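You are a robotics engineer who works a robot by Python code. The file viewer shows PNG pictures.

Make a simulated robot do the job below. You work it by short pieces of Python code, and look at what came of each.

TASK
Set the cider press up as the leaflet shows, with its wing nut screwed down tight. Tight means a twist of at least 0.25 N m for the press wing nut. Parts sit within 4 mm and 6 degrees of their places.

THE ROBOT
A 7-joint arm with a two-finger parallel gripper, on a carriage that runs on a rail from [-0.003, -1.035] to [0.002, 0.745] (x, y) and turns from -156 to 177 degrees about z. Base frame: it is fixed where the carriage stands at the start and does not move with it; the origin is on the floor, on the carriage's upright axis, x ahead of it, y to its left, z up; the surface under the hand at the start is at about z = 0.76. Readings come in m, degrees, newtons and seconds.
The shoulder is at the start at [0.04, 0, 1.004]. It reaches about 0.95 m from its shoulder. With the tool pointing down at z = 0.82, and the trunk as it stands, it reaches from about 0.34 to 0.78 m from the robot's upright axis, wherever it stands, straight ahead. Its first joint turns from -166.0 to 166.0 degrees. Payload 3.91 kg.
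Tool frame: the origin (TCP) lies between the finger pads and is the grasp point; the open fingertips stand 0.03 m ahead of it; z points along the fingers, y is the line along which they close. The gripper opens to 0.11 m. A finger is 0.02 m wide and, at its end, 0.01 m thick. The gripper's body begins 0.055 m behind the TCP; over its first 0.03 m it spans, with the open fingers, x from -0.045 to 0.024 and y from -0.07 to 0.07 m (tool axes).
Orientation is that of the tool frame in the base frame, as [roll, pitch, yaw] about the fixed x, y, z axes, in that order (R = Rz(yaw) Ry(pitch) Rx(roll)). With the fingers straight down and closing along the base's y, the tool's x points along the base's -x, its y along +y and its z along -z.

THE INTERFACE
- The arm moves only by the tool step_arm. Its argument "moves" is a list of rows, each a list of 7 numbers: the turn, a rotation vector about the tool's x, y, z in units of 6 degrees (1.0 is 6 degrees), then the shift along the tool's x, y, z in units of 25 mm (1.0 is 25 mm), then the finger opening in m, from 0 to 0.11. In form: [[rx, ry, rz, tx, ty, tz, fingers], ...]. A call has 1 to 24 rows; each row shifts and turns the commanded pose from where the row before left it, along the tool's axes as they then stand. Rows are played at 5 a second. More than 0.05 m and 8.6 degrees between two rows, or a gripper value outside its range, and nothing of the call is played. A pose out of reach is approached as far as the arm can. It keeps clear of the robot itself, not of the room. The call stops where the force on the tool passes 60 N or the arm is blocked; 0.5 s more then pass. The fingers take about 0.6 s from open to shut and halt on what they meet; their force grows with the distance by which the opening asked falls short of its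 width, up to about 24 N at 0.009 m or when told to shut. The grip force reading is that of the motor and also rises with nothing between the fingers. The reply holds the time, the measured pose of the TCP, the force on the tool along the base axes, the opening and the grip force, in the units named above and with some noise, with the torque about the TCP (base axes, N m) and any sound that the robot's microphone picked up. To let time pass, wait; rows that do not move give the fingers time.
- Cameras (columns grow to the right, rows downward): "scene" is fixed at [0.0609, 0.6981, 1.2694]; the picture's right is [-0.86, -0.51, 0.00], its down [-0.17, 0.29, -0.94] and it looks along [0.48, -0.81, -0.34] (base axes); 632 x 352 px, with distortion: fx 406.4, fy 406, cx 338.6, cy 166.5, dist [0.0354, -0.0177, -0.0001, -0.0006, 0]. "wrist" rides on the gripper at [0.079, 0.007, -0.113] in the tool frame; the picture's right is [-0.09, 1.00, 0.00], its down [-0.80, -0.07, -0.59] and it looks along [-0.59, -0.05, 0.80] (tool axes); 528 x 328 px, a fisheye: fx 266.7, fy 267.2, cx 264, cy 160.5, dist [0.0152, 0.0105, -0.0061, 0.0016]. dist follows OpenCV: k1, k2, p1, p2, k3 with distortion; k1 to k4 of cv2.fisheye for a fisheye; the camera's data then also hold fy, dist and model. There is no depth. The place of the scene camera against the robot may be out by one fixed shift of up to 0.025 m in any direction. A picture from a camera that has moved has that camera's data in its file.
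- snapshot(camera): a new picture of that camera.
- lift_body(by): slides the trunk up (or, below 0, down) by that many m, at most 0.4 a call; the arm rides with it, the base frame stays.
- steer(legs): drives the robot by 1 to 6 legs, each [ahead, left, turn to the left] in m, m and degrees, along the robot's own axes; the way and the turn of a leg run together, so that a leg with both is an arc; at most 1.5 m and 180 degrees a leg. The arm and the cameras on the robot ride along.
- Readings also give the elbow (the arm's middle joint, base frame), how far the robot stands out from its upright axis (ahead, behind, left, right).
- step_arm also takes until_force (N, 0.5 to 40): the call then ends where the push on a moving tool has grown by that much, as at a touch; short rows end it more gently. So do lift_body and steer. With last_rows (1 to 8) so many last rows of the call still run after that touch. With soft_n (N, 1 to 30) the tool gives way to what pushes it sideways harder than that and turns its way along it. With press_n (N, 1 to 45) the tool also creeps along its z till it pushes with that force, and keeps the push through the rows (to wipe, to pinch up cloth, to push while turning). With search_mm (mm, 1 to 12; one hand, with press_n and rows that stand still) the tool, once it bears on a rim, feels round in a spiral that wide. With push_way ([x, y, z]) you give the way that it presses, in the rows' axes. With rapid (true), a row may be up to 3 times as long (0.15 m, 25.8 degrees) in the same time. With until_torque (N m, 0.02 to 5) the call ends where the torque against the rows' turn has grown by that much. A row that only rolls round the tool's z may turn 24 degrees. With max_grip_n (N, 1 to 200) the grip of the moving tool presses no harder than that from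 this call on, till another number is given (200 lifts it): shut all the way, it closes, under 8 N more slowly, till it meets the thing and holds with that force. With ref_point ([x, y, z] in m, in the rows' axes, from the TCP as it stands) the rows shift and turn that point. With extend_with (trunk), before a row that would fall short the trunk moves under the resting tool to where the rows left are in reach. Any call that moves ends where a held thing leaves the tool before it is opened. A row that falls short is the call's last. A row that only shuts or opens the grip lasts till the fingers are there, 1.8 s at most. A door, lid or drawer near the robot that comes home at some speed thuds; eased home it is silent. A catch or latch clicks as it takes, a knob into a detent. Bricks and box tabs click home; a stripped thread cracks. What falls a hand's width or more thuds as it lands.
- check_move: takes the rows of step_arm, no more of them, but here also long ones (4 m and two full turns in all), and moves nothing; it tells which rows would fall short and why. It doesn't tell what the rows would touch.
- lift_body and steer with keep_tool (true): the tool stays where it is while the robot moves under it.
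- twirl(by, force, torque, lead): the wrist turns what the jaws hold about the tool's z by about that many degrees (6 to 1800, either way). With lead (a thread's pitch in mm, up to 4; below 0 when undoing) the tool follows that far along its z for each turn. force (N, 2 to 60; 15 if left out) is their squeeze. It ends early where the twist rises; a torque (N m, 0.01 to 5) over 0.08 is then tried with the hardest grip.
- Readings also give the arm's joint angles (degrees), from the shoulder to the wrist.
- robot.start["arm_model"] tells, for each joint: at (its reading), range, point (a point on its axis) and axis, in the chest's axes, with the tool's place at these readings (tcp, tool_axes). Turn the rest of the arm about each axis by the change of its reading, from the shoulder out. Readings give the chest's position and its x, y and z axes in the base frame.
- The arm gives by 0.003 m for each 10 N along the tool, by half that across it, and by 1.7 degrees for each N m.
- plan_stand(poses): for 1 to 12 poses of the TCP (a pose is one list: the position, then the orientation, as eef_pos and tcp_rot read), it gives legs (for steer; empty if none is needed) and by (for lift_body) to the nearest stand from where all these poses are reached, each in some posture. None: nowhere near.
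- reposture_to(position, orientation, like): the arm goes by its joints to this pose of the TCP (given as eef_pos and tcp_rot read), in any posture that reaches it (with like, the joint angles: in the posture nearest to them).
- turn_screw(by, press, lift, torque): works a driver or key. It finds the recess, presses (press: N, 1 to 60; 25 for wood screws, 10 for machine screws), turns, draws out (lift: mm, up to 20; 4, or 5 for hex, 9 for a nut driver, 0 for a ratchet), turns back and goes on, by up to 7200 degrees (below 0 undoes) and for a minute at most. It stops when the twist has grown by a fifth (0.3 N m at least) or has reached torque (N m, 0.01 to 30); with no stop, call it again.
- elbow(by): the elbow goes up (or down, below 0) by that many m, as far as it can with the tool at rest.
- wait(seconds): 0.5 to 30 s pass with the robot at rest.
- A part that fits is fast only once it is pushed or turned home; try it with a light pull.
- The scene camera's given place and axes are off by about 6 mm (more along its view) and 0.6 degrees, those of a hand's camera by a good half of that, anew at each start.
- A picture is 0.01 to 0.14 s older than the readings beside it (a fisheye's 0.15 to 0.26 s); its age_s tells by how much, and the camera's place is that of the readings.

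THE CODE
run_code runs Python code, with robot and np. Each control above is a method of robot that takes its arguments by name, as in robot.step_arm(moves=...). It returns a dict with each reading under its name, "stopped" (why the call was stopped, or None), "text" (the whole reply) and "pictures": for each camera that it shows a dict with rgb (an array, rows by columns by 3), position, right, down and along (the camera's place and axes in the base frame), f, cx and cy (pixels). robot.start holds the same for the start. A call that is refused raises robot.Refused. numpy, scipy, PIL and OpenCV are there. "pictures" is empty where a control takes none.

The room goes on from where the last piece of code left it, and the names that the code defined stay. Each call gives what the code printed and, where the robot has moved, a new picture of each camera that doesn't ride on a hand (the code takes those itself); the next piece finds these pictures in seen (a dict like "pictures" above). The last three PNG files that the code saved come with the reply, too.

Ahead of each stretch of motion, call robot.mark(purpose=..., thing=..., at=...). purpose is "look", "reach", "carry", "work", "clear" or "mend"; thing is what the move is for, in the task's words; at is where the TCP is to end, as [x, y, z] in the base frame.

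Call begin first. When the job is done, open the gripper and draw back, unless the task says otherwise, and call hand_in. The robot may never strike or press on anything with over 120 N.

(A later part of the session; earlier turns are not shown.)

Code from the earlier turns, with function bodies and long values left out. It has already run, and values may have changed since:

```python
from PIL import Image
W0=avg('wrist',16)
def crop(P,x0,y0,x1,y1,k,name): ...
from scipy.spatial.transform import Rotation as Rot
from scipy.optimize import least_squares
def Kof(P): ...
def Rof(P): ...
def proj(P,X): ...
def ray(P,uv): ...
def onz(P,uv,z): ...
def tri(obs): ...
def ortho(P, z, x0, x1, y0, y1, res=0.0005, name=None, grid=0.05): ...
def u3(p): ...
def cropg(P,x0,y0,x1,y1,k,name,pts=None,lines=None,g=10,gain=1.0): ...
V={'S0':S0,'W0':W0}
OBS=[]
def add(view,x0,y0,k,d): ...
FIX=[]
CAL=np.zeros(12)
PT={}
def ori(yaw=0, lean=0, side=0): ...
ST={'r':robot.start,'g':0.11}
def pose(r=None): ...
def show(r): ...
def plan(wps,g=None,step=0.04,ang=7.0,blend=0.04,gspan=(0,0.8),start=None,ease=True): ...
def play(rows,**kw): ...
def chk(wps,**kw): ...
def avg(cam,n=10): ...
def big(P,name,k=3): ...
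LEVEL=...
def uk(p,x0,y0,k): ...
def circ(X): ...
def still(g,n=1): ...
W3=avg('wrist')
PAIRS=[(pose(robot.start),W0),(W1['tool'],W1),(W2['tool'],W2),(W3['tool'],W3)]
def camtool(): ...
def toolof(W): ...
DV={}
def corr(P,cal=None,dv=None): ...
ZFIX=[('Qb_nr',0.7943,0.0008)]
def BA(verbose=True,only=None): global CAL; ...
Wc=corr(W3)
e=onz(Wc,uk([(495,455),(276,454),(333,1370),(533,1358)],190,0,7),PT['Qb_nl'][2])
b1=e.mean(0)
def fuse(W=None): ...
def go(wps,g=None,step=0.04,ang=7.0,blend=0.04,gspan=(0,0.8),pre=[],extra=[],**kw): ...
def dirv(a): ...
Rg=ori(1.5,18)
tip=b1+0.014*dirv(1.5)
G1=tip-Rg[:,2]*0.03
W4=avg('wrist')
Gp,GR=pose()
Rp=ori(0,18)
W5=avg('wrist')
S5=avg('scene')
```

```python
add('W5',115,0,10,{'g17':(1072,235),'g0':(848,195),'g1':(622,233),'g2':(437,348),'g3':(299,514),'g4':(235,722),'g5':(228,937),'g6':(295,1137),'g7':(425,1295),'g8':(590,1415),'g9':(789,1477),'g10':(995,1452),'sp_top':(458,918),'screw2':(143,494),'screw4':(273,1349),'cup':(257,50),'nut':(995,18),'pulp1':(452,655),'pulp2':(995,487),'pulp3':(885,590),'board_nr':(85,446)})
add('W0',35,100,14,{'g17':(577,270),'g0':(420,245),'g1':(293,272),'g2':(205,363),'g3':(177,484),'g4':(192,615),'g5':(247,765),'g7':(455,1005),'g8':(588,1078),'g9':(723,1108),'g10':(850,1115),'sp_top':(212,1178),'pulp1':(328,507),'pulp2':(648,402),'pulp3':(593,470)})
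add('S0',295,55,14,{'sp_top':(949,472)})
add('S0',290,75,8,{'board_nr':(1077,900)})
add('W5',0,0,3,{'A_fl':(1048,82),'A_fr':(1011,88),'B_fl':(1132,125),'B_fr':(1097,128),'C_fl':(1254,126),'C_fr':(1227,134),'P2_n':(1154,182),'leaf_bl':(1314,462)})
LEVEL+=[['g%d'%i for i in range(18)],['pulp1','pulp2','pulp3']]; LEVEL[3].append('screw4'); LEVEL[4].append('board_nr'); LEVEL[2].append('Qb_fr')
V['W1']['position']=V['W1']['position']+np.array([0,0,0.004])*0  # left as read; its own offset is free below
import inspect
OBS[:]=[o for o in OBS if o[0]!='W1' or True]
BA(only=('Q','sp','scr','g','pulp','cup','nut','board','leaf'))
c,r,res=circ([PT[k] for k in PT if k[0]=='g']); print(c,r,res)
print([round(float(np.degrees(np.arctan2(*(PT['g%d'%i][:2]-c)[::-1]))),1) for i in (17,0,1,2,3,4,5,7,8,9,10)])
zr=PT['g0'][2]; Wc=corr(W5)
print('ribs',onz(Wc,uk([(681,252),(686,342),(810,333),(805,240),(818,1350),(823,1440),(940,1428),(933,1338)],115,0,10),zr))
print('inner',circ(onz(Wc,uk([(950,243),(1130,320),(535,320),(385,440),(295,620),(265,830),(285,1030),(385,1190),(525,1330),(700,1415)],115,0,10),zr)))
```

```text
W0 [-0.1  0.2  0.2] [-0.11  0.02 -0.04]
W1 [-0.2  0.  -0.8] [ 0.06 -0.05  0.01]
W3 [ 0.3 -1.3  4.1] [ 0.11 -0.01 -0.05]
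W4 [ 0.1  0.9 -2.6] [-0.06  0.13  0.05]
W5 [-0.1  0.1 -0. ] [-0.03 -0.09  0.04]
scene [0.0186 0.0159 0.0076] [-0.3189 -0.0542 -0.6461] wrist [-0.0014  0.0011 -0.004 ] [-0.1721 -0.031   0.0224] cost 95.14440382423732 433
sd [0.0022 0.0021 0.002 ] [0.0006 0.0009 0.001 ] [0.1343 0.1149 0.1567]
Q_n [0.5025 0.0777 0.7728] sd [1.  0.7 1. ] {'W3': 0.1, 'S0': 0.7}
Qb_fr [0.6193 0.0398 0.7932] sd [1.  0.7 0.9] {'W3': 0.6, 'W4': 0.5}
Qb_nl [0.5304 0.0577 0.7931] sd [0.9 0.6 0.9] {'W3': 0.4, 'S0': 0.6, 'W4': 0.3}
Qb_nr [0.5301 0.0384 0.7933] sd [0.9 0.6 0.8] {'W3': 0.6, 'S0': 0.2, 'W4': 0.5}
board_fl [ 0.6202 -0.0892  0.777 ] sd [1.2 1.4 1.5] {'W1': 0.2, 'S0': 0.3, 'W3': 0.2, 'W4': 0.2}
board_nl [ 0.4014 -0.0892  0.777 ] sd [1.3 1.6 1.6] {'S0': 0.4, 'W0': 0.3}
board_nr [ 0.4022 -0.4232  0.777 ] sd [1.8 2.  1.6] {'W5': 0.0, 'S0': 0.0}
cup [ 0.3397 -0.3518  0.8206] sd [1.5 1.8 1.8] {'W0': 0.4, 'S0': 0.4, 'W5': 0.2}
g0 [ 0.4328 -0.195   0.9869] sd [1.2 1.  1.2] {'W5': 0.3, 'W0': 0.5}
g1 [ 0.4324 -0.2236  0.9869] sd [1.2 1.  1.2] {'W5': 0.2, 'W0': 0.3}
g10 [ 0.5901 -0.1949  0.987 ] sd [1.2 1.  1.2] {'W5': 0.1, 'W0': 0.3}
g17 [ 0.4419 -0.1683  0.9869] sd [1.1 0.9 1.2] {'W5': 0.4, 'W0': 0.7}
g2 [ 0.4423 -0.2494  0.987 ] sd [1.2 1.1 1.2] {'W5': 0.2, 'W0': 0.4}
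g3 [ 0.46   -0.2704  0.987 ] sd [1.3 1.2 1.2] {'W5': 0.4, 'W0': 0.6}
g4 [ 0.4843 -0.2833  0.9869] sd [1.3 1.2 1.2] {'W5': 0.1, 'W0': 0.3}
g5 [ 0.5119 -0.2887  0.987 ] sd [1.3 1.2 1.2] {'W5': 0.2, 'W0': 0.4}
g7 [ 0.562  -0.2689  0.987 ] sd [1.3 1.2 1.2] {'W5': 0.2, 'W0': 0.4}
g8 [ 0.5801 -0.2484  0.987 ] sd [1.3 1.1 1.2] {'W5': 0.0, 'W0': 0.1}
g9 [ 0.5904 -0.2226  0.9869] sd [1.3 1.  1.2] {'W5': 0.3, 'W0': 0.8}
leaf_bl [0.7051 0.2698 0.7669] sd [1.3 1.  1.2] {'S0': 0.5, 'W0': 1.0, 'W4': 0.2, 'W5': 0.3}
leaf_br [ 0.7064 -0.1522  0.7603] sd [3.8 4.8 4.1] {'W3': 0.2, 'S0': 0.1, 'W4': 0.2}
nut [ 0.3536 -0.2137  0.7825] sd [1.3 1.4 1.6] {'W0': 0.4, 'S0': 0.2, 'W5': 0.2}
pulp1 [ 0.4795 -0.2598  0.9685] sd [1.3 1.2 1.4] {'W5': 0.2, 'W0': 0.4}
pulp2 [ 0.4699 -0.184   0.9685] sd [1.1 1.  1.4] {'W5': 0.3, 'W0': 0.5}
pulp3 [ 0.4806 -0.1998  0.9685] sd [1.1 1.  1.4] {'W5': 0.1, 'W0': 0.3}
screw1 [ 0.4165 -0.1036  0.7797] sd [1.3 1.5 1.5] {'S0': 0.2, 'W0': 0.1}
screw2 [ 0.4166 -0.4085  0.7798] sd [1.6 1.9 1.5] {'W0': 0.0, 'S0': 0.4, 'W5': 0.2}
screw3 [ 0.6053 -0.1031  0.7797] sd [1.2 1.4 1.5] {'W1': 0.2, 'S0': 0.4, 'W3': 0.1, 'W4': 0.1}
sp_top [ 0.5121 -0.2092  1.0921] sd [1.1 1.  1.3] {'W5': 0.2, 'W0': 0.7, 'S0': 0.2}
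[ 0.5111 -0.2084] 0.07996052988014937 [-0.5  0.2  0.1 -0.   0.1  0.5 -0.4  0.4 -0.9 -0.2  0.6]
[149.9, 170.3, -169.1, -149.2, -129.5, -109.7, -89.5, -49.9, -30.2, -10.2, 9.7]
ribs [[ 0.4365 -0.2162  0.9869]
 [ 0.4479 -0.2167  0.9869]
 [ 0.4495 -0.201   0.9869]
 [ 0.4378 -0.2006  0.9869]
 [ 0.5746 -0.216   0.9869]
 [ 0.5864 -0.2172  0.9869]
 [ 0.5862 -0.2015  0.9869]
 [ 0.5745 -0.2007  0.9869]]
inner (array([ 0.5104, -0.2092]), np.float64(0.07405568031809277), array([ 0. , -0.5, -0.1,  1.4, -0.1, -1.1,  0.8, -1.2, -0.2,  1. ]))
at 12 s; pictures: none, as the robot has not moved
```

```python
LOOSE={'W1':np.array([-0.55,0.3,0.78]),'W3':np.array([-0.15,0.11,-0.98])}
def BA(verbose=True,only=None):
    global CAL
    names=sorted({o[1] for o in OBS if sum(1 for q in OBS if q[1]==o[1])>=2})
    X0=[tri([(corr(V[v]),uv) for v,n,uv in OBS if n==nm])[0] for nm in names]
    ix={n:i for i,n in enumerate(names)}
    byv={v:([ix[n] for vv,n,uv in OBS if vv==v and n in ix],np.array([uv for vv,n,uv in OBS if vv==v and n in ix])) for v in V if any(o[0]==v and o[1] in ix for o in OBS)}
    wv=[v for v in byv if v[0]=='W']; m=12+6*len(wv)
    sig=np.concatenate([np.r_[[0.016]*3,[np.radians(0.5)]*3,0.0025,0.0025,0.004,[np.radians(0.3)]*3]]+[np.r_[[0.004 if v in LOOSE else 0.0005]*3,[np.radians(0.1)]*3] for v in wv])
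    def f(p):
        cal=p[:12]; X=p[m:].reshape(-1,3); r=[p[:m]/sig]
        C={v:corr(V[v],cal,p[12+6*wv.index(v):18+6*wv.index(v)] if v in wv else 0) for v in byv}
        for v,(ii,uv) in byv.items(): r.append(((proj(C[v],X[ii])-uv)/0.4).ravel())
        for v,Xf,uv,s in FIX: r.append((proj(corr(V[v],cal,0),Xf)-uv)/s)
        for g in LEVEL:
            z=X[[ix[n] for n in g if n in ix],2]; r.append((z-z.mean())/0.0003)
        for n,z,s in ZFIX: r.append([(X[ix[n],2]-z)/s])
        return np.concatenate(r)
    s=least_squares(f,np.r_[CAL,np.ravel([DV.get(id(V[v]),np.zeros(6)) for v in wv]),np.ravel(X0)],loss='soft_l1',f_scale=2,x_scale=0.001)
    CAL=s.x[:12]; X=s.x[m:].reshape(-1,3)
    for i,v in enumerate(wv): DV[id(V[v])]=s.x[12+6*i:18+6*i]; print(v,np.round(Rof(V[v])@s.x[12+6*i:15+6*i]*1000,1),np.round(np.degrees(s.x[15+6*i:18+6*i]),2))
    sd=np.sqrt(np.diag(np.linalg.inv(s.jac.T@s.jac)))
    print('scene',CAL[:3],np.degrees(CAL[3:6]),'wrist',CAL[6:9],np.degrees(CAL[9:]),'cost',s.cost,len(s.fun)); print('sd',sd[:3],sd[6:9],np.degrees(sd[9:12]))
    for n in names:
        PT[n]=X[ix[n]]
        if verbose and (only is None or n.startswith(only)): print(n,PT[n],'sd',np.round(sd[m+3*ix[n]:m+3+3*ix[n]]*1000,1),{v:round(float(np.linalg.norm(proj(corr(V[v]),PT[n])-uv)),1) for v,nn,uv in OBS if nn==n})
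BA(only=('Q','sp','scr','g0','g9','pulp','cup','nut','P2','A','D','wash'))
c,r,res=circ([PT[k] for k in PT if k[0]=='g']); print(c,r,res)
for v,Xf,uv,s in FIX: print(v,proj(corr(V[v],None,0),Xf)-uv)
cropg(W5,205,0,335,200,7,'a.png')
```

```text
W0 [ 0.1  0.1 -0.1] [-0.02  0.05 -0.02]
W1 [-1.  -0.6  0.1] [0.01 0.01 0.03]
W3 [-0.7  0.2 -6.2] [-0.   -0.04 -0.05]
W4 [-0.2  0.2  1.1] [-0.01  0.09  0.03]
W5 [-0.  -0.2 -0.1] [-0.01 -0.12  0.  ]
scene [0.0193 0.0163 0.0051] [-0.2929 -0.0576 -0.6847] wrist [-0.0013  0.0015 -0.0057] [-0.2005 -0.0449 -0.0367] cost 73.54501292733288 433
sd [0.0022 0.002  0.0019] [0.0006 0.0009 0.0011] [0.1174 0.1107 0.1521]
A_fl [0.4251 0.0422 0.7849] sd [1. 1. 1.] {'S0': 0.1, 'W0': 0.1, 'W5': 0.1}
A_fr [0.4293 0.0162 0.785 ] sd [1.1 1.  1. ] {'S0': 0.1, 'W0': 0.4, 'W5': 0.3}
A_nl [0.3063 0.0229 0.7849] sd [1.1 1.3 1.1] {'S0': 0.2, 'W0': 0.2}
A_nr [ 0.3109 -0.0038  0.785 ] sd [1.1 1.3 1.1] {'S0': 0.2, 'W0': 0.2}
D_nl [ 0.5655 -0.0382  0.7849] sd [1.  0.9 1. ] {'S0': 0.6, 'W0': 0.2, 'W1': 0.1, 'W3': 0.5, 'W4': 0.5}
D_nr [ 0.5634 -0.0639  0.7849] sd [1.  1.1 1. ] {'S0': 0.1, 'W0': 1.0, 'W1': 0.4, 'W3': 0.2, 'W4': 0.2}
P2_n [0.4918 0.119  0.7724] sd [1.  0.8 1. ] {'S0': 0.4, 'W0': 0.5, 'W1': 0.4, 'W3': 0.1, 'W5': 0.2}
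P2b_fl [0.5973 0.1822 0.7927] sd [1.  0.9 1. ] {'W1': 0.3, 'S0': 0.3, 'W3': 0.3, 'W4': 0.1}
P2b_fr [0.6013 0.163  0.7927] sd [1.  0.8 1. ] {'W1': 0.3, 'S0': 0.2, 'W3': 0.2, 'W4': 0.1}
P2b_nl [0.51   0.1637 0.7926] sd [1.  0.8 0.9] {'S0': 0.2, 'W0': 0.0, 'W1': 0.5, 'W3': 0.2, 'W4': 0.1}
P2b_nr [0.5145 0.1448 0.7925] sd [1.  0.8 1. ] {'S0': 0.3, 'W0': 0.2, 'W1': 0.1, 'W3': 0.2, 'W4': 0.4}
P2bb_nl [0.5115 0.163  0.7724] sd [1.3 1.1 1.1] {'S0': 0.5, 'W0': 0.3}
P2bb_nr [0.5144 0.1455 0.7724] sd [1.  0.8 1.1] {'W1': 0.4, 'W0': 0.6, 'W3': 0.4, 'W4': 0.4}
Q_n [0.5019 0.0777 0.7722] sd [1.  0.8 1.1] {'W3': 0.1, 'S0': 0.7}
Qb_fr [0.6191 0.0398 0.7927] sd [1.  0.8 1. ] {'W3': 0.6, 'W4': 0.5}
Qb_nl [0.5298 0.0577 0.7926] sd [0.9 0.7 1. ] {'W3': 0.4, 'S0': 0.5, 'W4': 0.3}
Qb_nr [0.5296 0.0383 0.7928] sd [0.9 0.8 0.9] {'W3': 0.5, 'S0': 0.2, 'W4': 0.5}
cup [ 0.339  -0.3538  0.8202] sd [1.5 1.8 1.9] {'W0': 0.5, 'S0': 0.4, 'W5': 0.2}
g0 [ 0.4323 -0.1959  0.9872] sd [1.2 1.  1.3] {'W5': 0.3, 'W0': 0.5}
g9 [ 0.5907 -0.2235  0.9872] sd [1.2 1.1 1.3] {'W5': 0.4, 'W0': 0.9}
nut [ 0.3528 -0.2151  0.782 ] sd [1.3 1.4 1.6] {'W0': 0.4, 'S0': 0.2, 'W5': 0.2}
pulp1 [ 0.4793 -0.261   0.9687] sd [1.2 1.2 1.4] {'W5': 0.2, 'W0': 0.4}
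pulp2 [ 0.4696 -0.1848  0.9687] sd [1.1 1.  1.4] {'W5': 0.3, 'W0': 0.5}
pulp3 [ 0.4804 -0.2007  0.9687] sd [1.1 1.  1.4] {'W5': 0.2, 'W0': 0.3}
screw1 [ 0.4159 -0.1046  0.779 ] sd [1.3 1.6 1.6] {'S0': 0.2, 'W0': 0.1}
screw2 [ 0.4163 -0.4109  0.779 ] sd [1.6 1.9 1.6] {'W0': 0.0, 'S0': 0.4, 'W5': 0.2}
screw3 [ 0.6054 -0.1042  0.7789] sd [1.2 1.5 1.5] {'W1': 0.2, 'S0': 0.4, 'W3': 0.2, 'W4': 0.1}
sp_top [ 0.512  -0.2101  1.0926] sd [1.1 1.  1.3] {'W5': 0.1, 'W0': 0.6, 'S0': 0.3}
washer [ 0.3586 -0.0688  0.7823] sd [1.3 1.8 2. ] {'S0': 0.2, 'W0': 0.2}
[ 0.511  -0.2093] 0.08031946307443921 [-0.5  0.2  0.1 -0.   0.1  0.5 -0.4  0.5 -0.9 -0.2  0.6]
S0 [ 0.1614 -0.2943]
S0 [ 0.5015 -0.4591]
W1 [-2.1997  0.7913]
W1 [1.8287 0.2893]
W0 [-2.0775 -0.4126]
W0 [ 2.2707 -2.1446]
S0 [-0.1361 -0.1912]
S0 [-0.2529 -0.3065]
at 12 s; pictures: a.png
```

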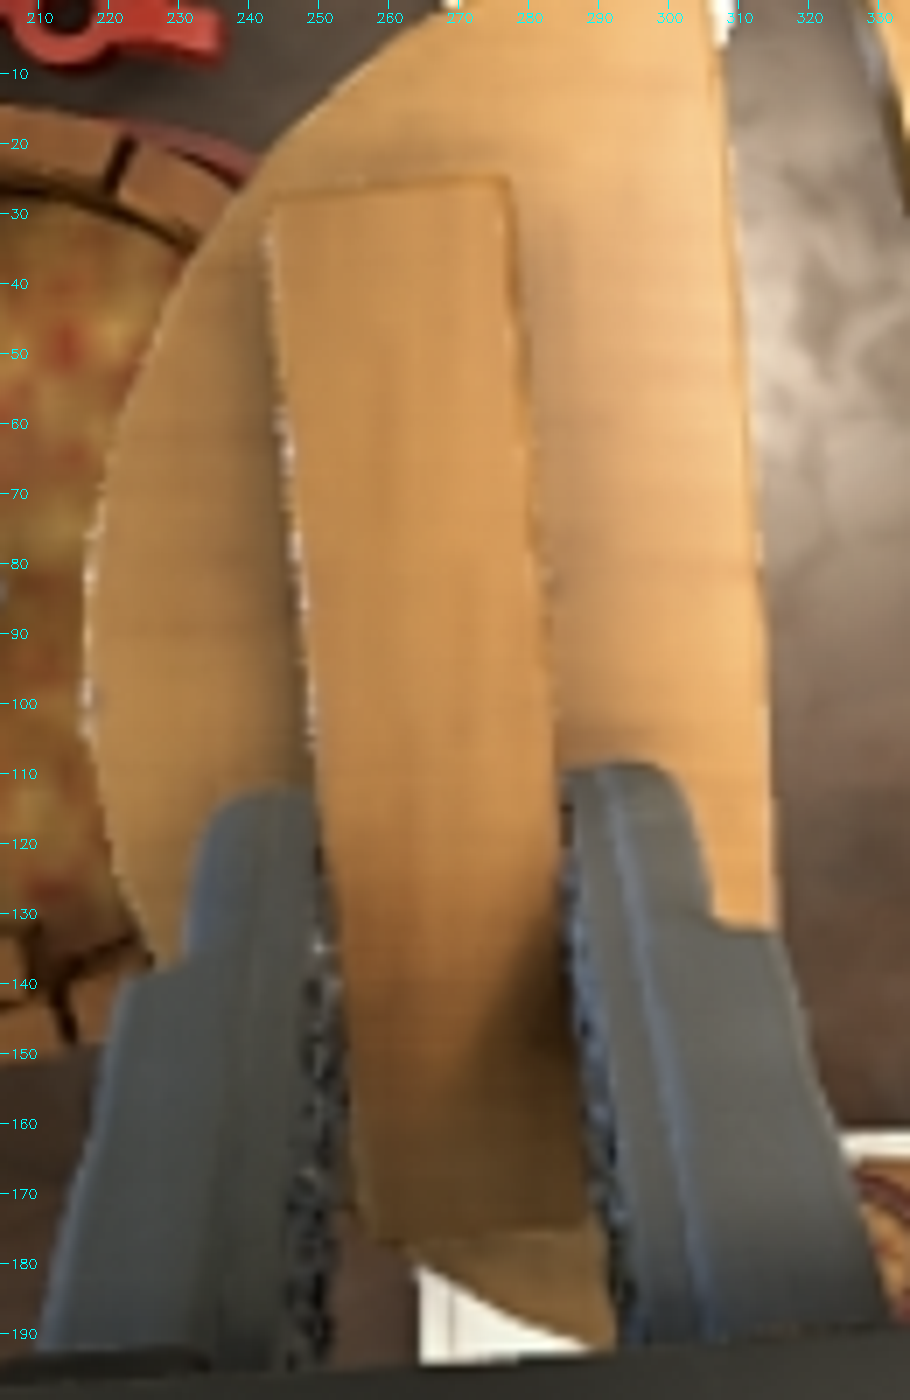

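```python
Wc=corr(W5); p5,R5=fuse(W5); zt=PT['Q_n'][2]+p5[2]-Gp[2]
cc,rr,res=circ(onz(Wc,uk([(450,3),(350,78),(262,163),(180,285),(120,435),(86,600),(85,730),(110,860),(150,955),(412,1255),(500,1305),(600,1350)],205,0,7),zt)); print(cc,rr,res)
e=onz(Wc,uk([(722,50),(738,250),(755,480),(768,700),(778,920)],205,0,7),zt); k=np.polyfit(e[:,0],e[:,1],1); print('edge y',np.polyval(k,cc[0]),np.degrees(np.arctan(k[0])))
e=onz(Wc,uk([(268,197),(508,175),(585,1228),(365,1245)],205,0,7),zt+0.0203); print(e,e.mean(0),p5,ST['cmd'][0])
offx=(cc[0]+e.mean(0)[0])/2-p5[0]; offy=np.polyval(k,cc[0])-p5[1]; offz=zt-0.012-p5[2]; print(offx,offy,offz)
AX=np.array([0.5113,-0.2093])
T1=np.array([AX[0]-offx,AX[1]-0.0108-offy,0.9687-offz]); print(T1)
ST['cmd']=(p5,R5)
robot.mark(purpose='carry',thing='first half of the pressing plate',at=list(T1))
go([([T1[0]+0.002,T1[1]-0.010,1.168],Rp),(T1+[0.001,-0.005,0.08],Rp),(T1+[0,-0.0015,0.028],Rp)],step=0.03,blend=0.025,extra=still(0.0,2))
W6=avg('wrist'); V['W6']=W6; big(W6,'w.png'); PAIRS.append((W6['tool'],W6))
S6=avg('scene'); cropg(S6,305,50,415,160,12,'b.png',gain=1.2)
```

```text
[ 0.5248 -0.0806] 0.07218383447805905 [ 0.4 -0.1 -0.  -0.3 -0.6 -0.1  0.3  0.5  0.1 -0.3 -0.3  0.3]
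edge y -0.0891777089557282 -0.09358074549118718
[[ 0.4804 -0.1292  1.1548]
 [ 0.4804 -0.1101  1.1548]
 [ 0.5698 -0.1102  1.1548]
 [ 0.5699 -0.1297  1.1548]] [ 0.5251 -0.1198  1.1548] [ 0.5474 -0.1186  1.1706] [ 0.5457 -0.1194  1.1702]
-0.022387009971499894 0.029439681041257368 -0.04808386344504356
[ 0.5337 -0.2495  1.0168]
{'stopped': None, 'time': 14.5, 'eef_pos': [0.5338, -0.2517, 1.0455], 'tcp_rot': [-179.7, -18.2, -179.7], 'contact_force': [-0.3, 0.2, -0.9], 'moment': [0.02, -0.03, 0.02], 'gripper_width': 0.0196, 'grasp_force': 24.2, 'joint angles': [18.7, 35.9, -9.4, 68.4, -3.0, 92.2, -27.2]}
   ['mean force: [0.0, -0.11, -0.95]', "joints allow a turn about the tool's z of: [240.0, -160.0]"]
  rows 12 err mm [ 0.1 -0.7  0.7] deg [-0.29  0.2   0.39]
at 15 s; pictures: scene, w.png, b.png
```

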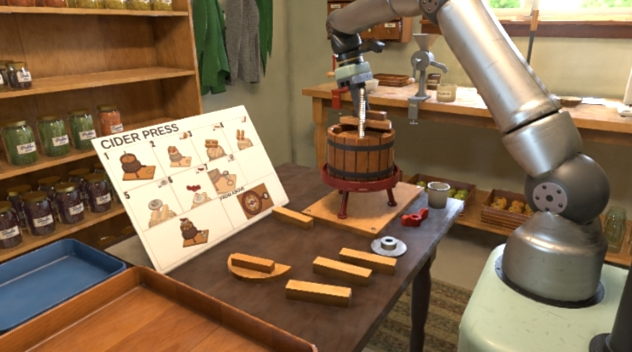

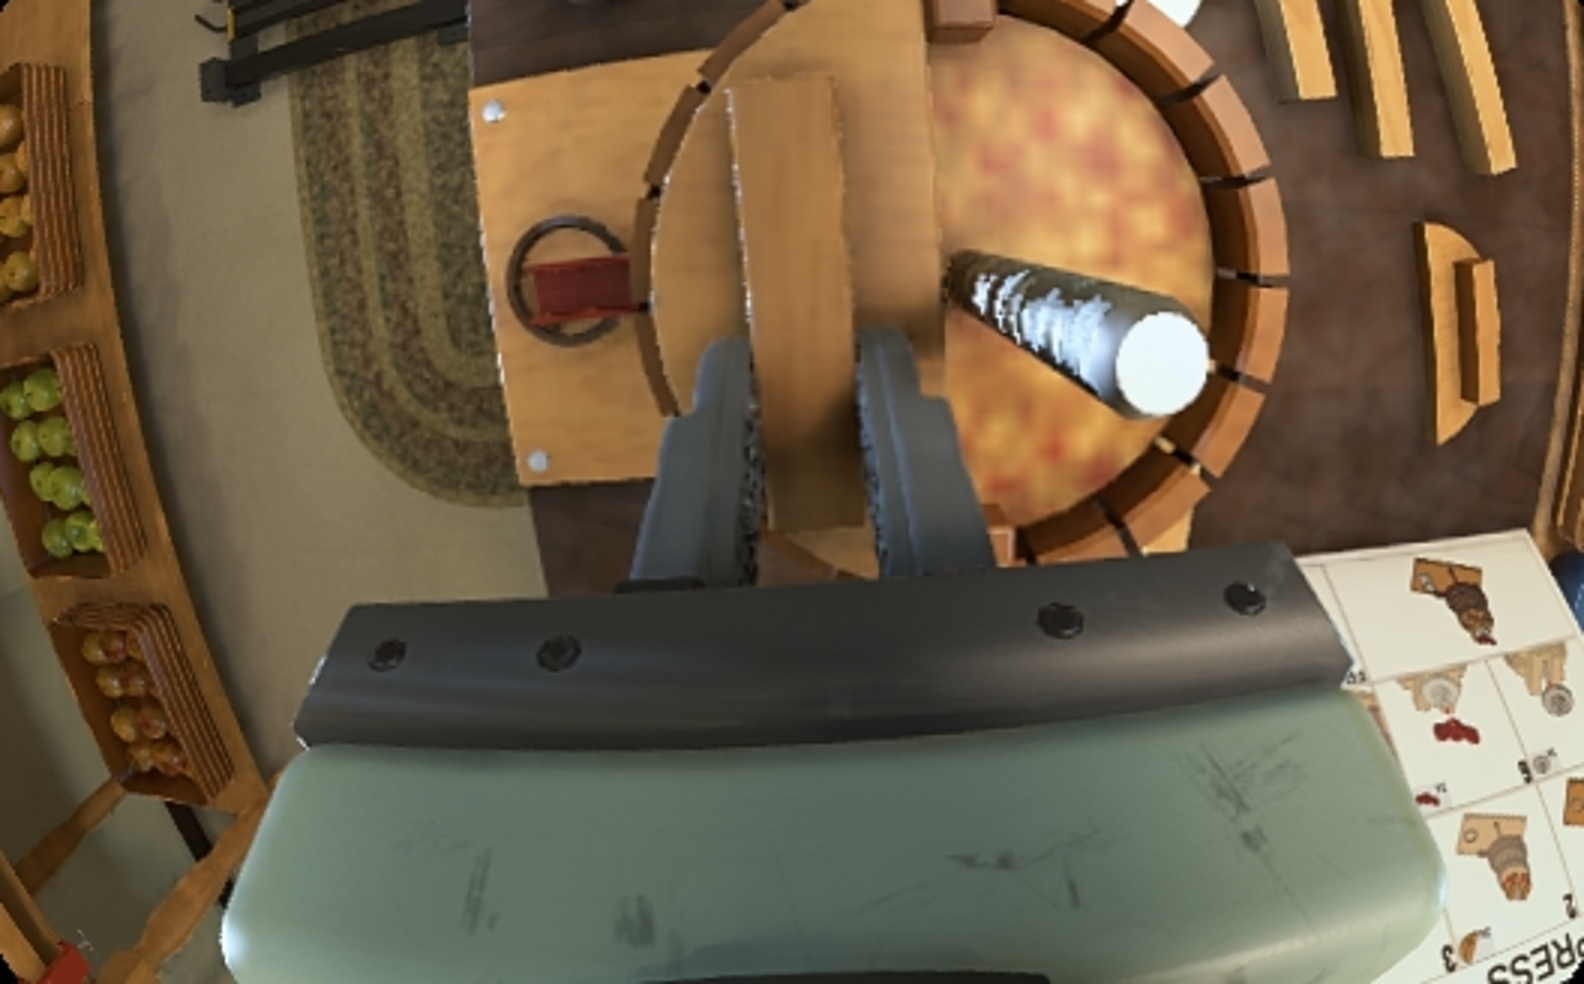

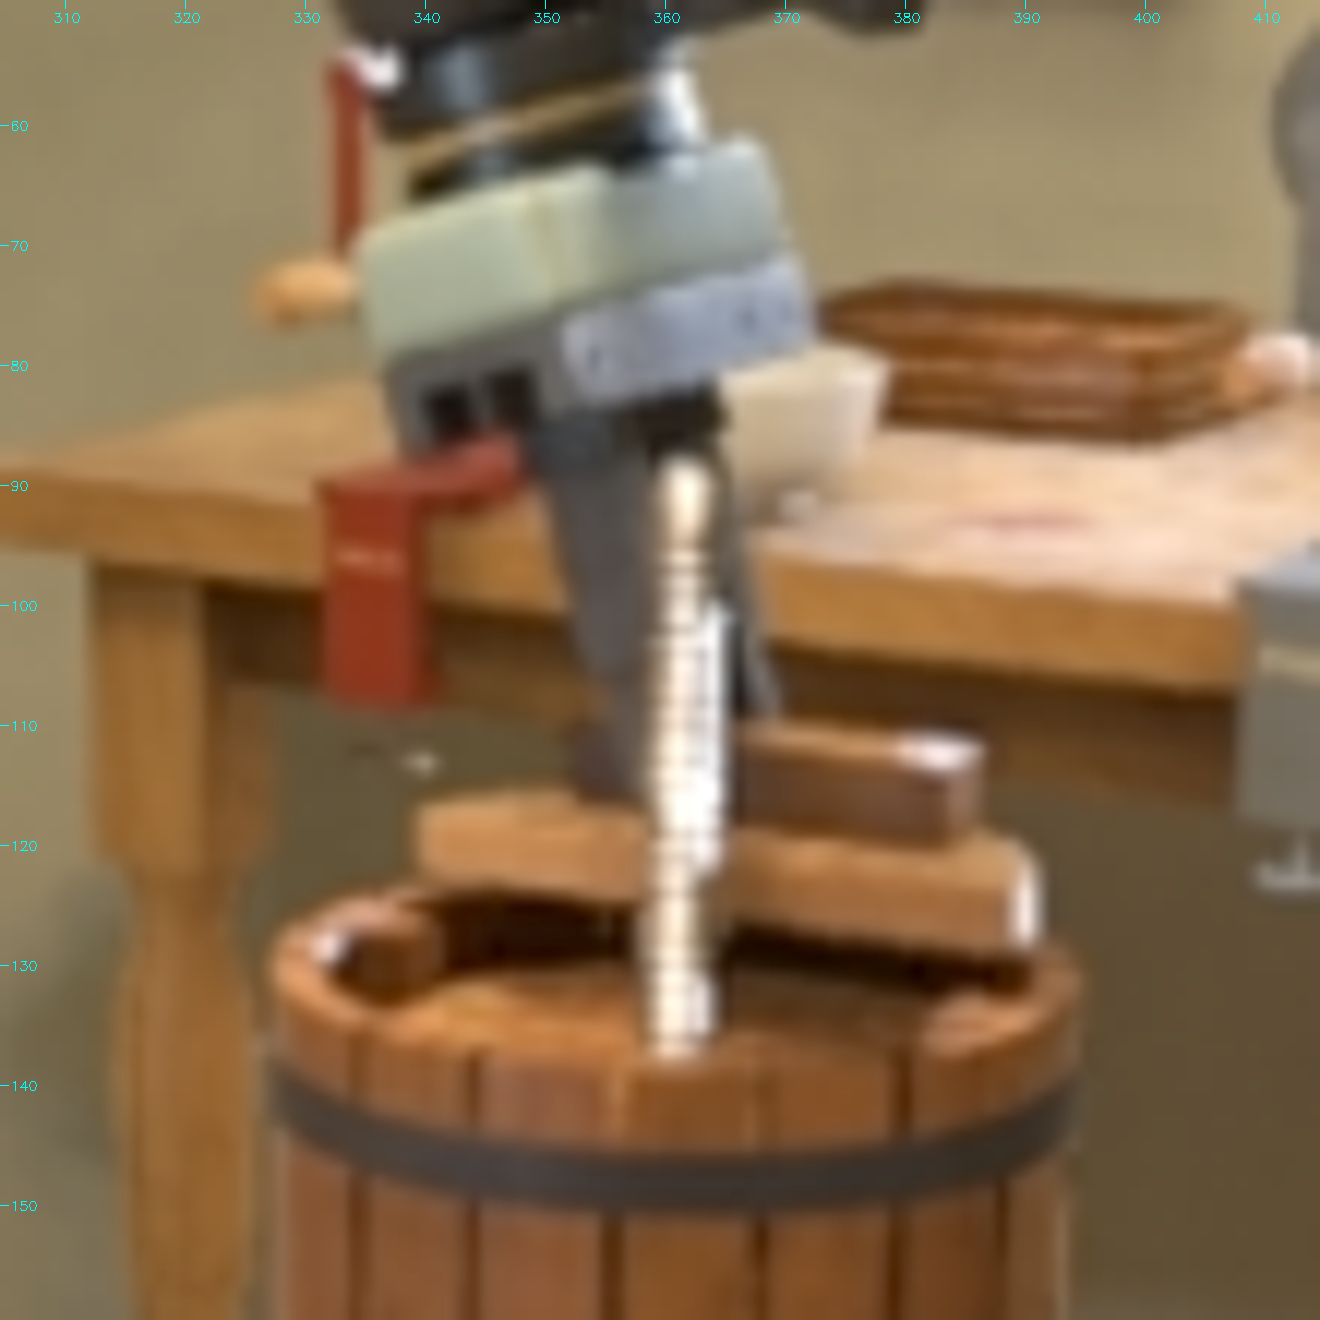

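```python
add('W6',0,0,3,{'sp_top':(1162,363),'screw2':(492,111),'screw4':(538,461),'board_nr':(469,89),'A_fl':(1338,96),'A_fr':(1303,99),'B_fl':(1414,155),'B_fr':(1383,156),'C_fl':(1518,167),'C_fr':(1495,175),'P2_n':(1423,222),'leaf_bl':(1526,529),'P2b_nl':(1493,260),'P2b_nr':(1472,262),'P2b_fl':(1500,401),'P2b_fr':(1481,405)})
BA(only=('sp','scr','g0','g9','pulp1','Qb_nr'))
Wc=corr(W6); zr=PT['g0'][2]
gp=onz(Wc,[u3(p) for p in [(1207,80),(1259,176),(1273,282),(1257,385),(1200,473),(1133,545)]],zr)
allg=np.r_[gp,[PT[k] for k in PT if k[0]=='g']]; print(circ(gp),circ(allg))
print([round(float(np.degrees(np.arctan2(*(g[:2]-circ(allg)[0])[::-1]))),1) for g in gp])
p6,R6=fuse(W6); zt=p6[2]+offz+0.012
cc,rr,res=circ(onz(Wc,uk([(450,3),(350,78),(262,163),(180,285),(120,435),(86,600),(85,730),(110,860),(150,955),(412,1255),(500,1305),(600,1350)],205,0,7),zt)); print(cc,rr)
e=onz(Wc,uk([(722,50),(738,250),(755,480),(768,700),(778,920)],205,0,7),zt); k=np.polyfit(e[:,0],e[:,1],1); print('edge y',np.polyval(k,cc[0]),np.degrees(np.arctan(k[0])))
print('ribs',onz(Wc,[u3(p) for p in [(936,25),(995,24),(1013,528),(1015,558)]],zr))
print(p6,np.degrees(Rot.from_matrix(R6@Rp.T).as_rotvec()),toolof(W6)[0])
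cropg(W6,150,20,240,170,10,'a.png',gain=1.2)
```

```text
W0 [0.2 0.1 0. ] [-0.04  0.05 -0.04]
W1 [-1.2 -0.6  0.9] [0.02 0.02 0.03]
W3 [-1.1  0.2 -5.1] [-0.   -0.04 -0.05]
W4 [-0.5  0.2  2.2] [-0.    0.09  0.03]
W5 [-0.4  0.1 -0. ] [ 0.03 -0.08  0.03]
W6 [ 0.3 -0.4 -0.4] [-0.02 -0.05 -0.01]
scene [0.0184 0.0159 0.0061] [-0.3143 -0.0072 -0.695 ] wrist [-0.0013  0.0014 -0.0046] [-0.1785 -0.0809  0.0336] cost 86.93328482089417 474
sd [0.0019 0.002  0.0019] [0.0006 0.0008 0.0011] [0.1127 0.0939 0.1172]
Qb_nr [0.5293 0.0384 0.7931] sd [0.9 0.7 0.9] {'W3': 0.5, 'S0': 0.2, 'W4': 0.5}
g0 [ 0.432  -0.1949  0.9874] sd [1.  0.9 1.2] {'W5': 0.3, 'W0': 0.5}
g9 [ 0.5897 -0.2226  0.9873] sd [1.1 1.  1.2] {'W5': 0.4, 'W0': 0.9}
pulp1 [ 0.4787 -0.2598  0.9689] sd [1.1 1.1 1.4] {'W5': 0.2, 'W0': 0.4}
screw1 [ 0.4157 -0.1039  0.7795] sd [1.2 1.4 1.4] {'S0': 0.2, 'W0': 0.1}
screw2 [ 0.4157 -0.4095  0.7796] sd [1.3 1.4 1.4] {'W0': 0.1, 'S0': 0.5, 'W5': 0.4, 'W6': 0.2}
screw3 [ 0.6047 -0.1037  0.7795] sd [1.1 1.3 1.4] {'W1': 0.2, 'S0': 0.4, 'W3': 0.2, 'W4': 0.1}
screw4 [ 0.6048 -0.4093  0.7796] sd [1.4 1.4 1.5] {'W5': 0.4, 'W6': 0.3}
sp_top [ 0.5113 -0.2086  1.0933] sd [0.9 0.7 1.1] {'W5': 0.4, 'W0': 0.7, 'S0': 0.3, 'W6': 0.1}
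(array([ 0.5114, -0.2106]), np.float64(0.08264208838724618), array([-0.2,  0.3, -0.1,  0.8, -1.6,  0.8])) (array([ 0.5107, -0.2079]), np.float64(0.08032453819075583), array([-0.4, -0.1, -0.5,  0.8, -0.9,  2.3, -0.5,  0.3, -0.6, -0.2,  0.3,
        0.7, -0.2,  0.6, -1.1, -0.6, -0. ]))
[130.1, 109.9, 89.6, 69.6, 48.9, 29.7]
[ 0.5096 -0.2136] 0.07141832002922308
edge y -0.22200648037416734 0.28862459408429425
ribs [[ 0.4471 -0.2162  0.9874]
 [ 0.447  -0.2019  0.9874]
 [ 0.5747 -0.2018  0.9874]
 [ 0.5835 -0.201   0.9874]]
[ 0.5333 -0.2515  1.0453] [-0.2302  0.2236  0.3693] [ 0.5329 -0.2513  1.0451]
at 15 s; pictures: a.png
```

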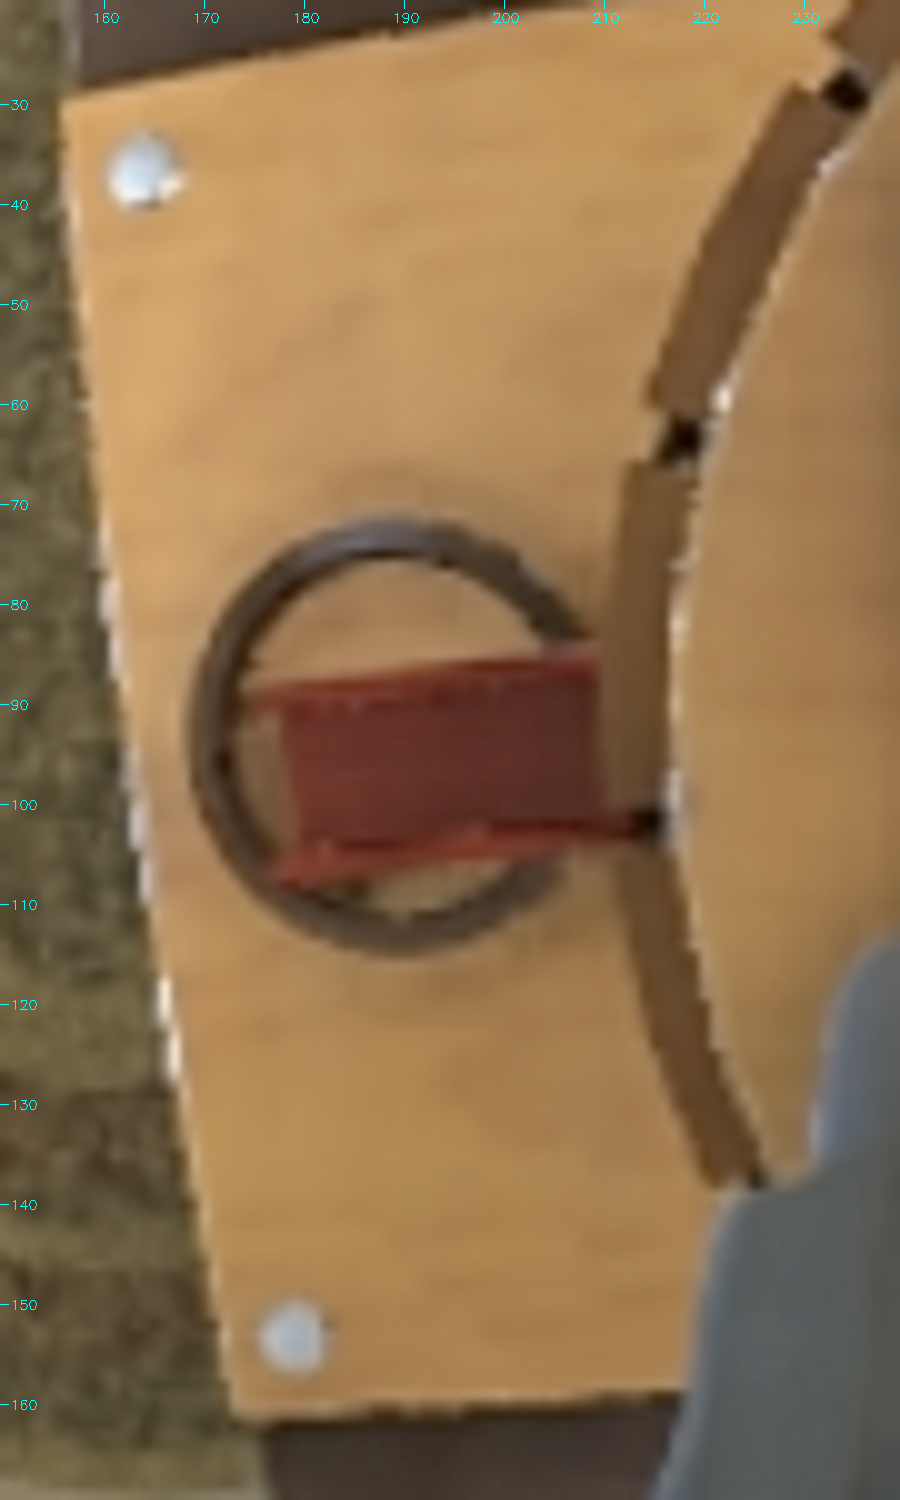

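```python
AX=np.array([0.511,-0.2086])
ST['cmd']=(p6,R6)
T1=p6+[0.0012,0.0039,0]; T1[2]=0.969-offz
robot.mark(purpose='carry',thing='first half of the pressing plate',at=list(T1))
go([(T1+[0,0,0.023],Rp),(T1+[0,0,-0.004],Rp)],step=0.004,blend=0.002,until_force=3)
W7=avg('wrist'); big(W7,'w.png')
S7=avg('scene'); cropg(S7,305,50,415,160,10,'b.png',gain=1.2)
```

```text
{'stopped': "stopped in row 5: the force on the tool changed by as much as was asked; the commanded pose now lies on the row's line, as far along as the tool got", 'time': 16.0, 'eef_pos': [0.5337, -0.247, 1.0376], 'tcp_rot': [-179.9, -18.0, 179.9], 'contact_force': [-0.2, -0.8, -0.1], 'moment': [0.02, 0.07, 0.05], 'gripper_width': 0.0196, 'grasp_force': 23.8, 'joint angles': [18.4, 36.0, -9.3, 69.6, -2.5, 91.0, -26.3]}
   ["joints allow a turn about the tool's z of: [240.0, -160.0]", "stopped in row 5: the force on the tool changed by as much as was asked; the commanded pose now lies on the row's line, as far along as the tool got"]
  rows 10 err mm [-0.8  0.6 24.5] deg [-0.1   0.   -0.07]
at 16 s; pictures: scene, w.png, b.png
```

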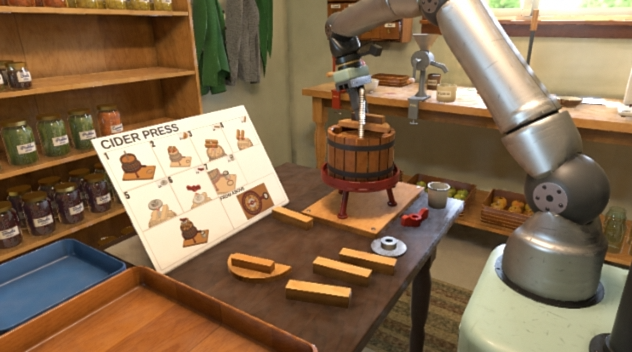

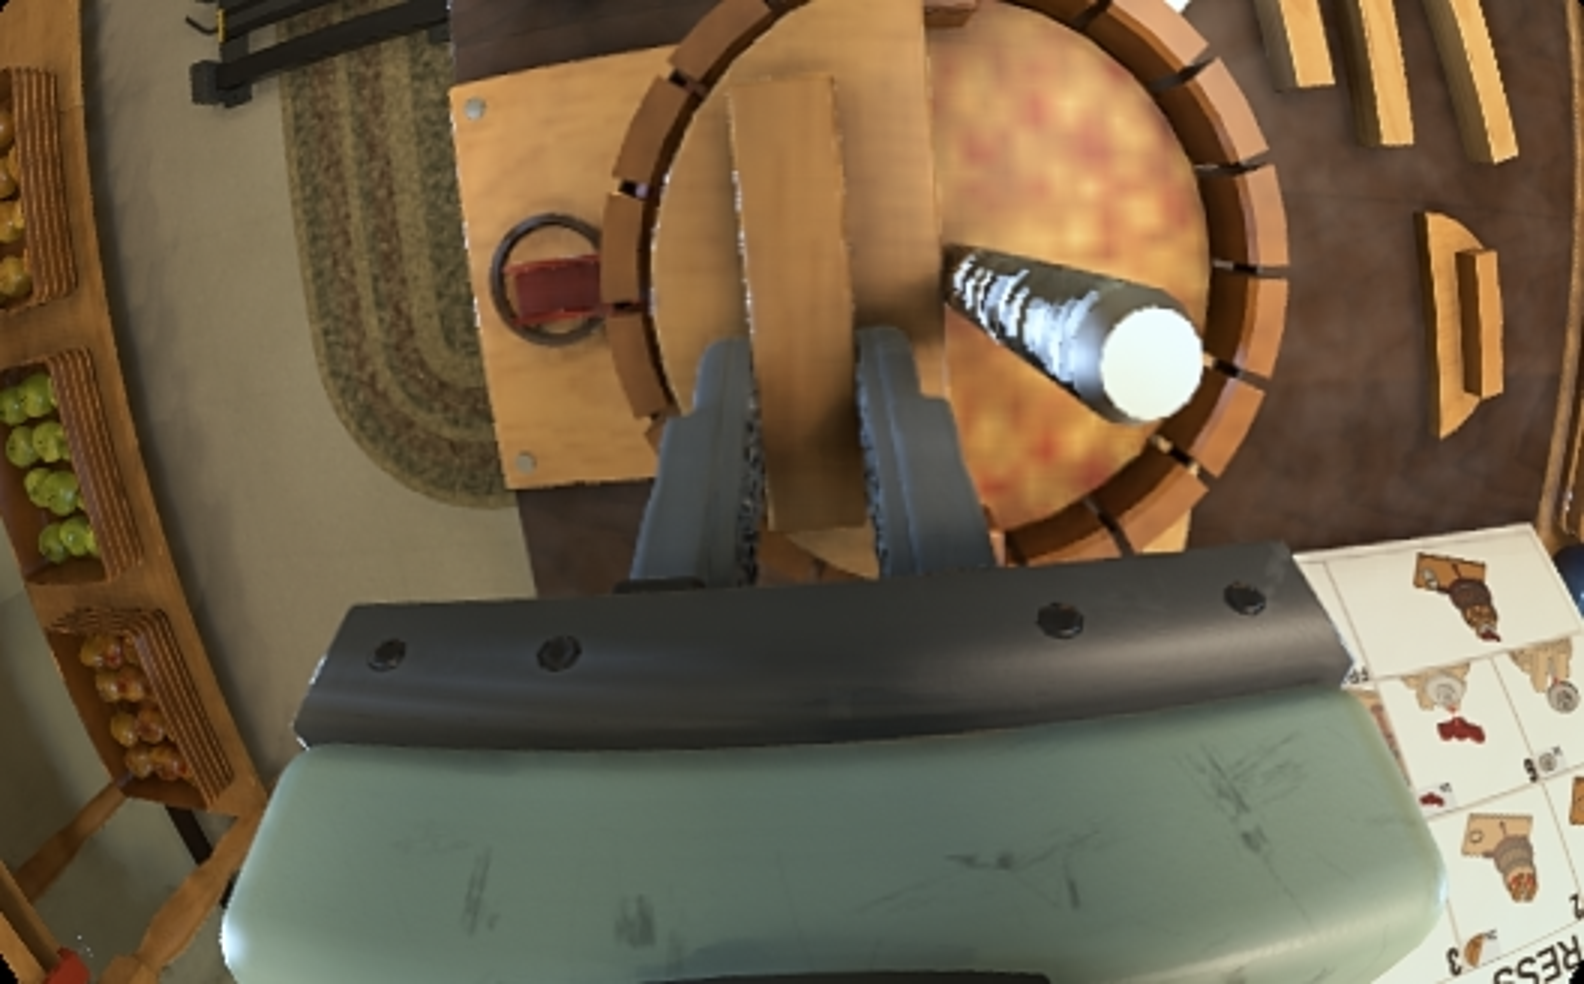

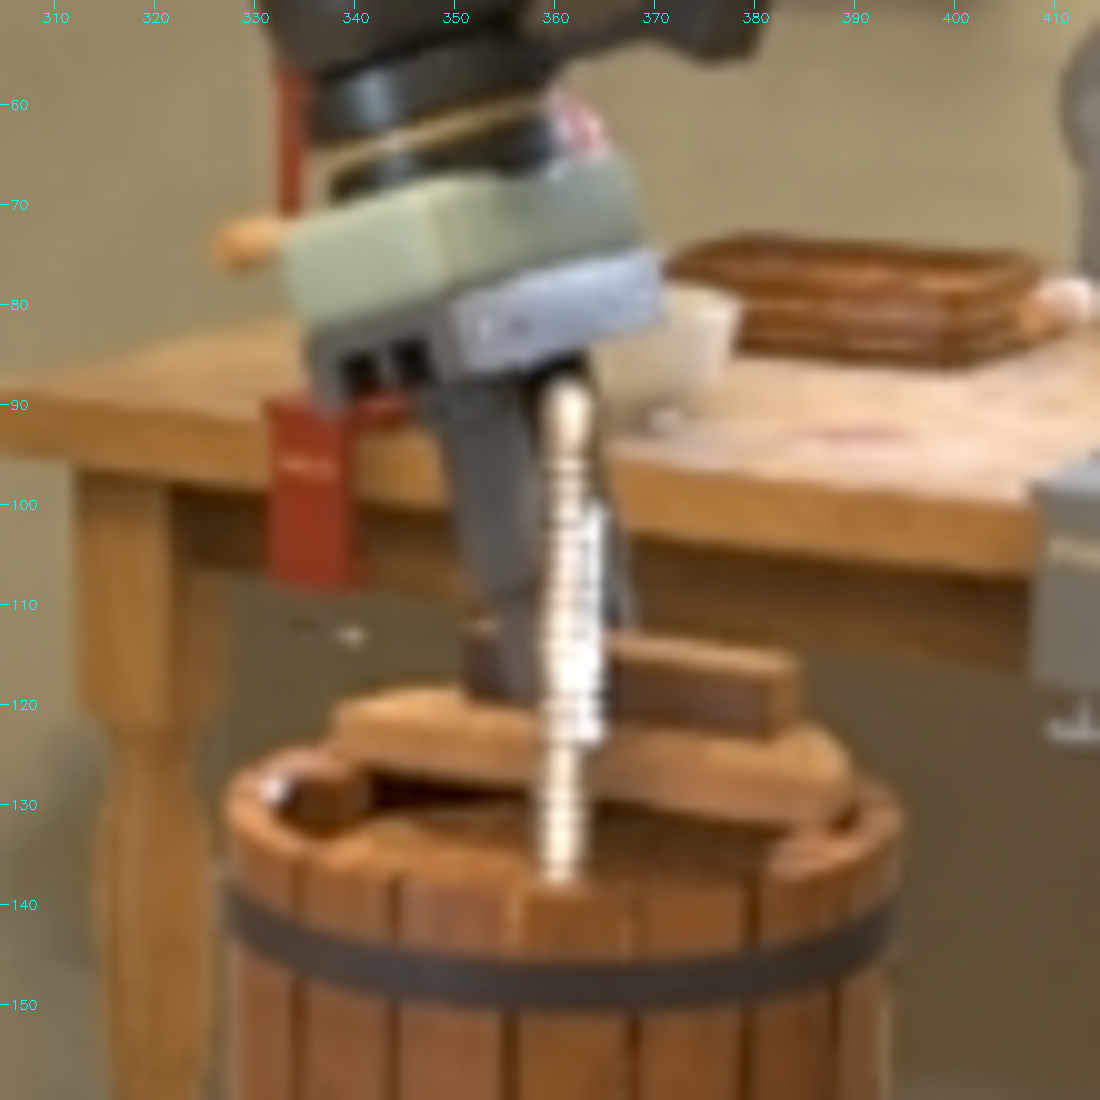

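```python
Wc=corr(W7); p7,R7=fuse(W7); zt=p7[2]+offz+0.012; print(p7,toolof(W7)[0],zt)
a=ortho(Wc,zt,0.42,0.60,-0.30,-0.18,0.00015,None,0.01); b=ortho(Wc,0.9885,0.42,0.60,-0.30,-0.18,0.00015,None,0.01)
Image.fromarray(np.hstack([a,b])).save('a.png')
```

```text
[ 0.5336 -0.2468  1.0376] [ 0.5335 -0.2465  1.0375] 1.0014715964138685
at 16 s; pictures: a.png
```

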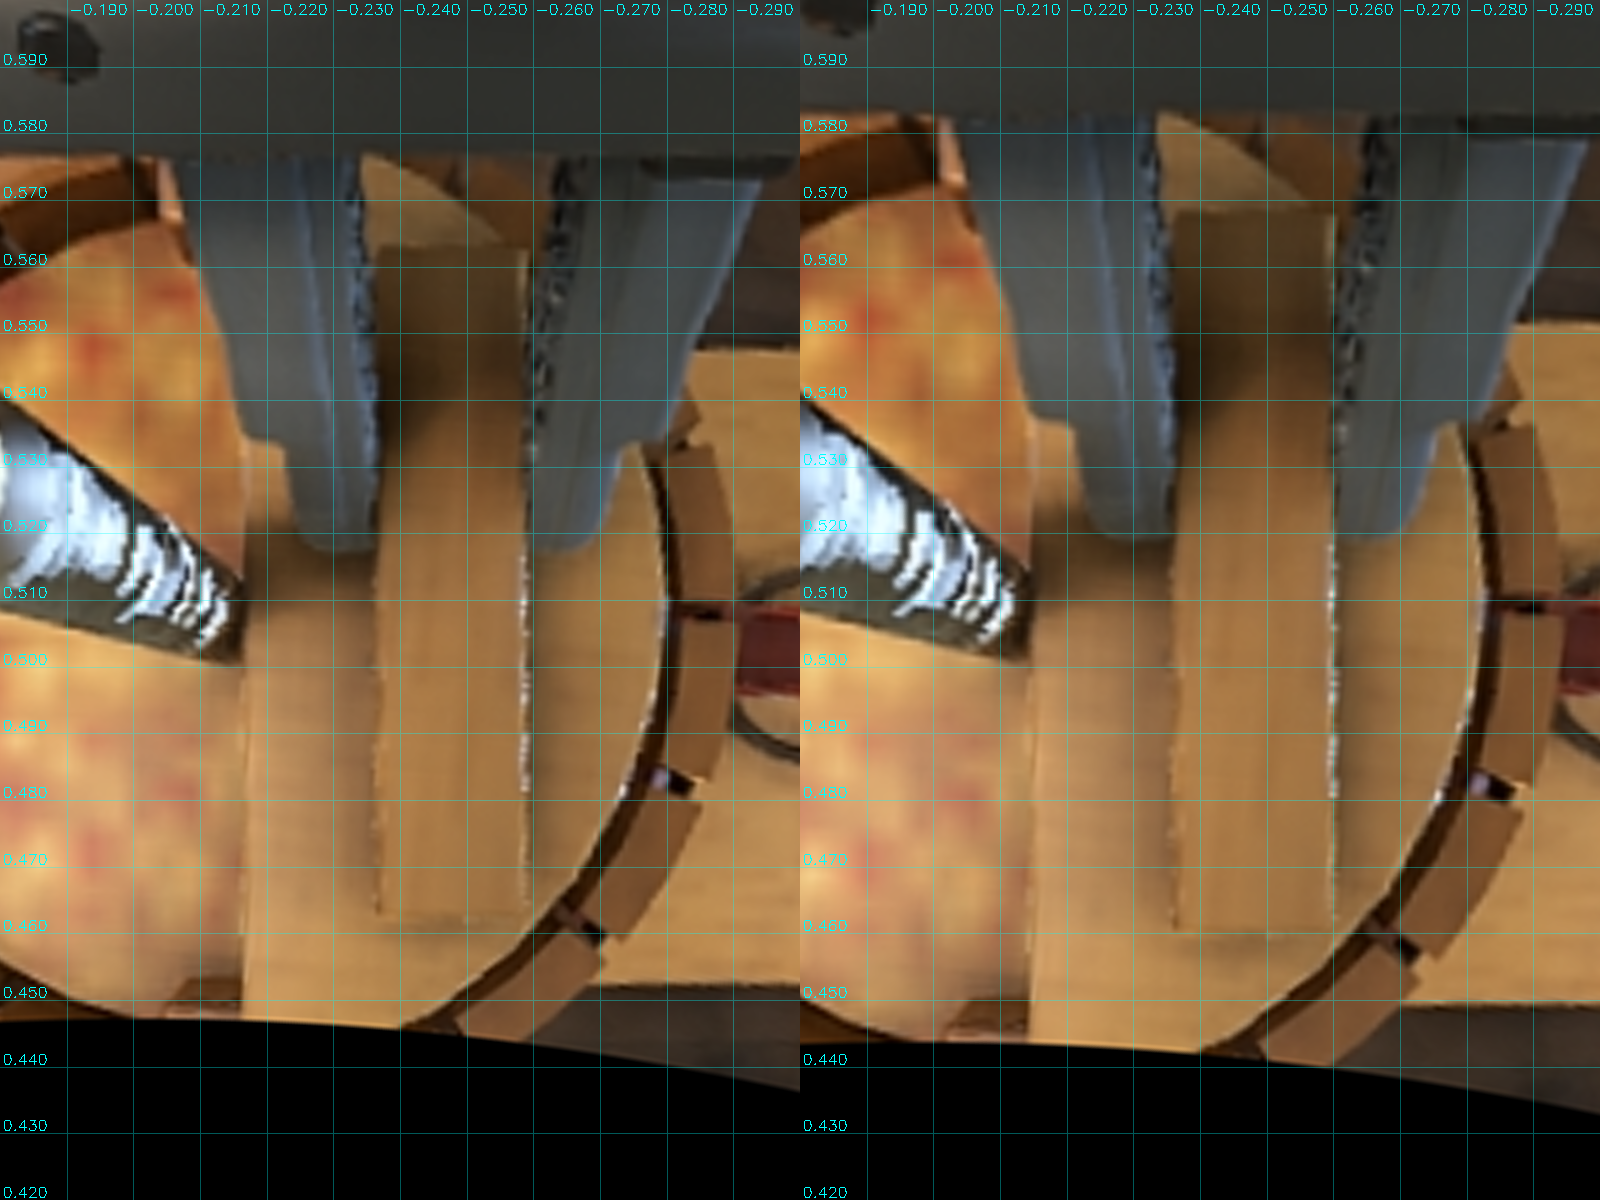

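```python
ST['cmd']=(p7,R7)
T1=p7+[0,-0.0021,0]; T1[2]=0.970-offz
robot.mark(purpose='carry',thing='first half of the pressing plate',at=list(T1))
go([(p7+[0,-0.0021,0.0003],Rp),(T1+[0,0,-0.004],Rp)],step=0.004,blend=0.0005,until_force=3)
W8=avg('wrist'); big(W8,'w.png')
S8=avg('scene'); cropg(S8,305,50,415,160,10,'b.png',gain=1.2)
```

```text
{'stopped': "stopped in row 8: the force on the tool changed by as much as was asked; the commanded pose now lies on the row's line, as far along as the tool got", 'time': 18.1, 'eef_pos': [0.5344, -0.2487, 1.0179], 'tcp_rot': [-179.8, -18.0, 179.8], 'contact_force': [0.5, 0.0, 0.1], 'moment': [-0.04, -0.03, -0.02], 'gripper_width': 0.0196, 'grasp_force': 23.8, 'joint angles': [18.5, 36.7, -9.3, 71.6, -2.5, 88.2, -26.2]}
   ["joints allow a turn about the tool's z of: [240.0, -160.0]", "stopped in row 8: the force on the tool changed by as much as was asked; the commanded pose now lies on the row's line, as far along as the tool got"]
  rows 8 err mm [0.8 0.2 3.8] deg [-0.19  0.   -0.14]
at 18 s; pictures: scene, w.png, b.png
```

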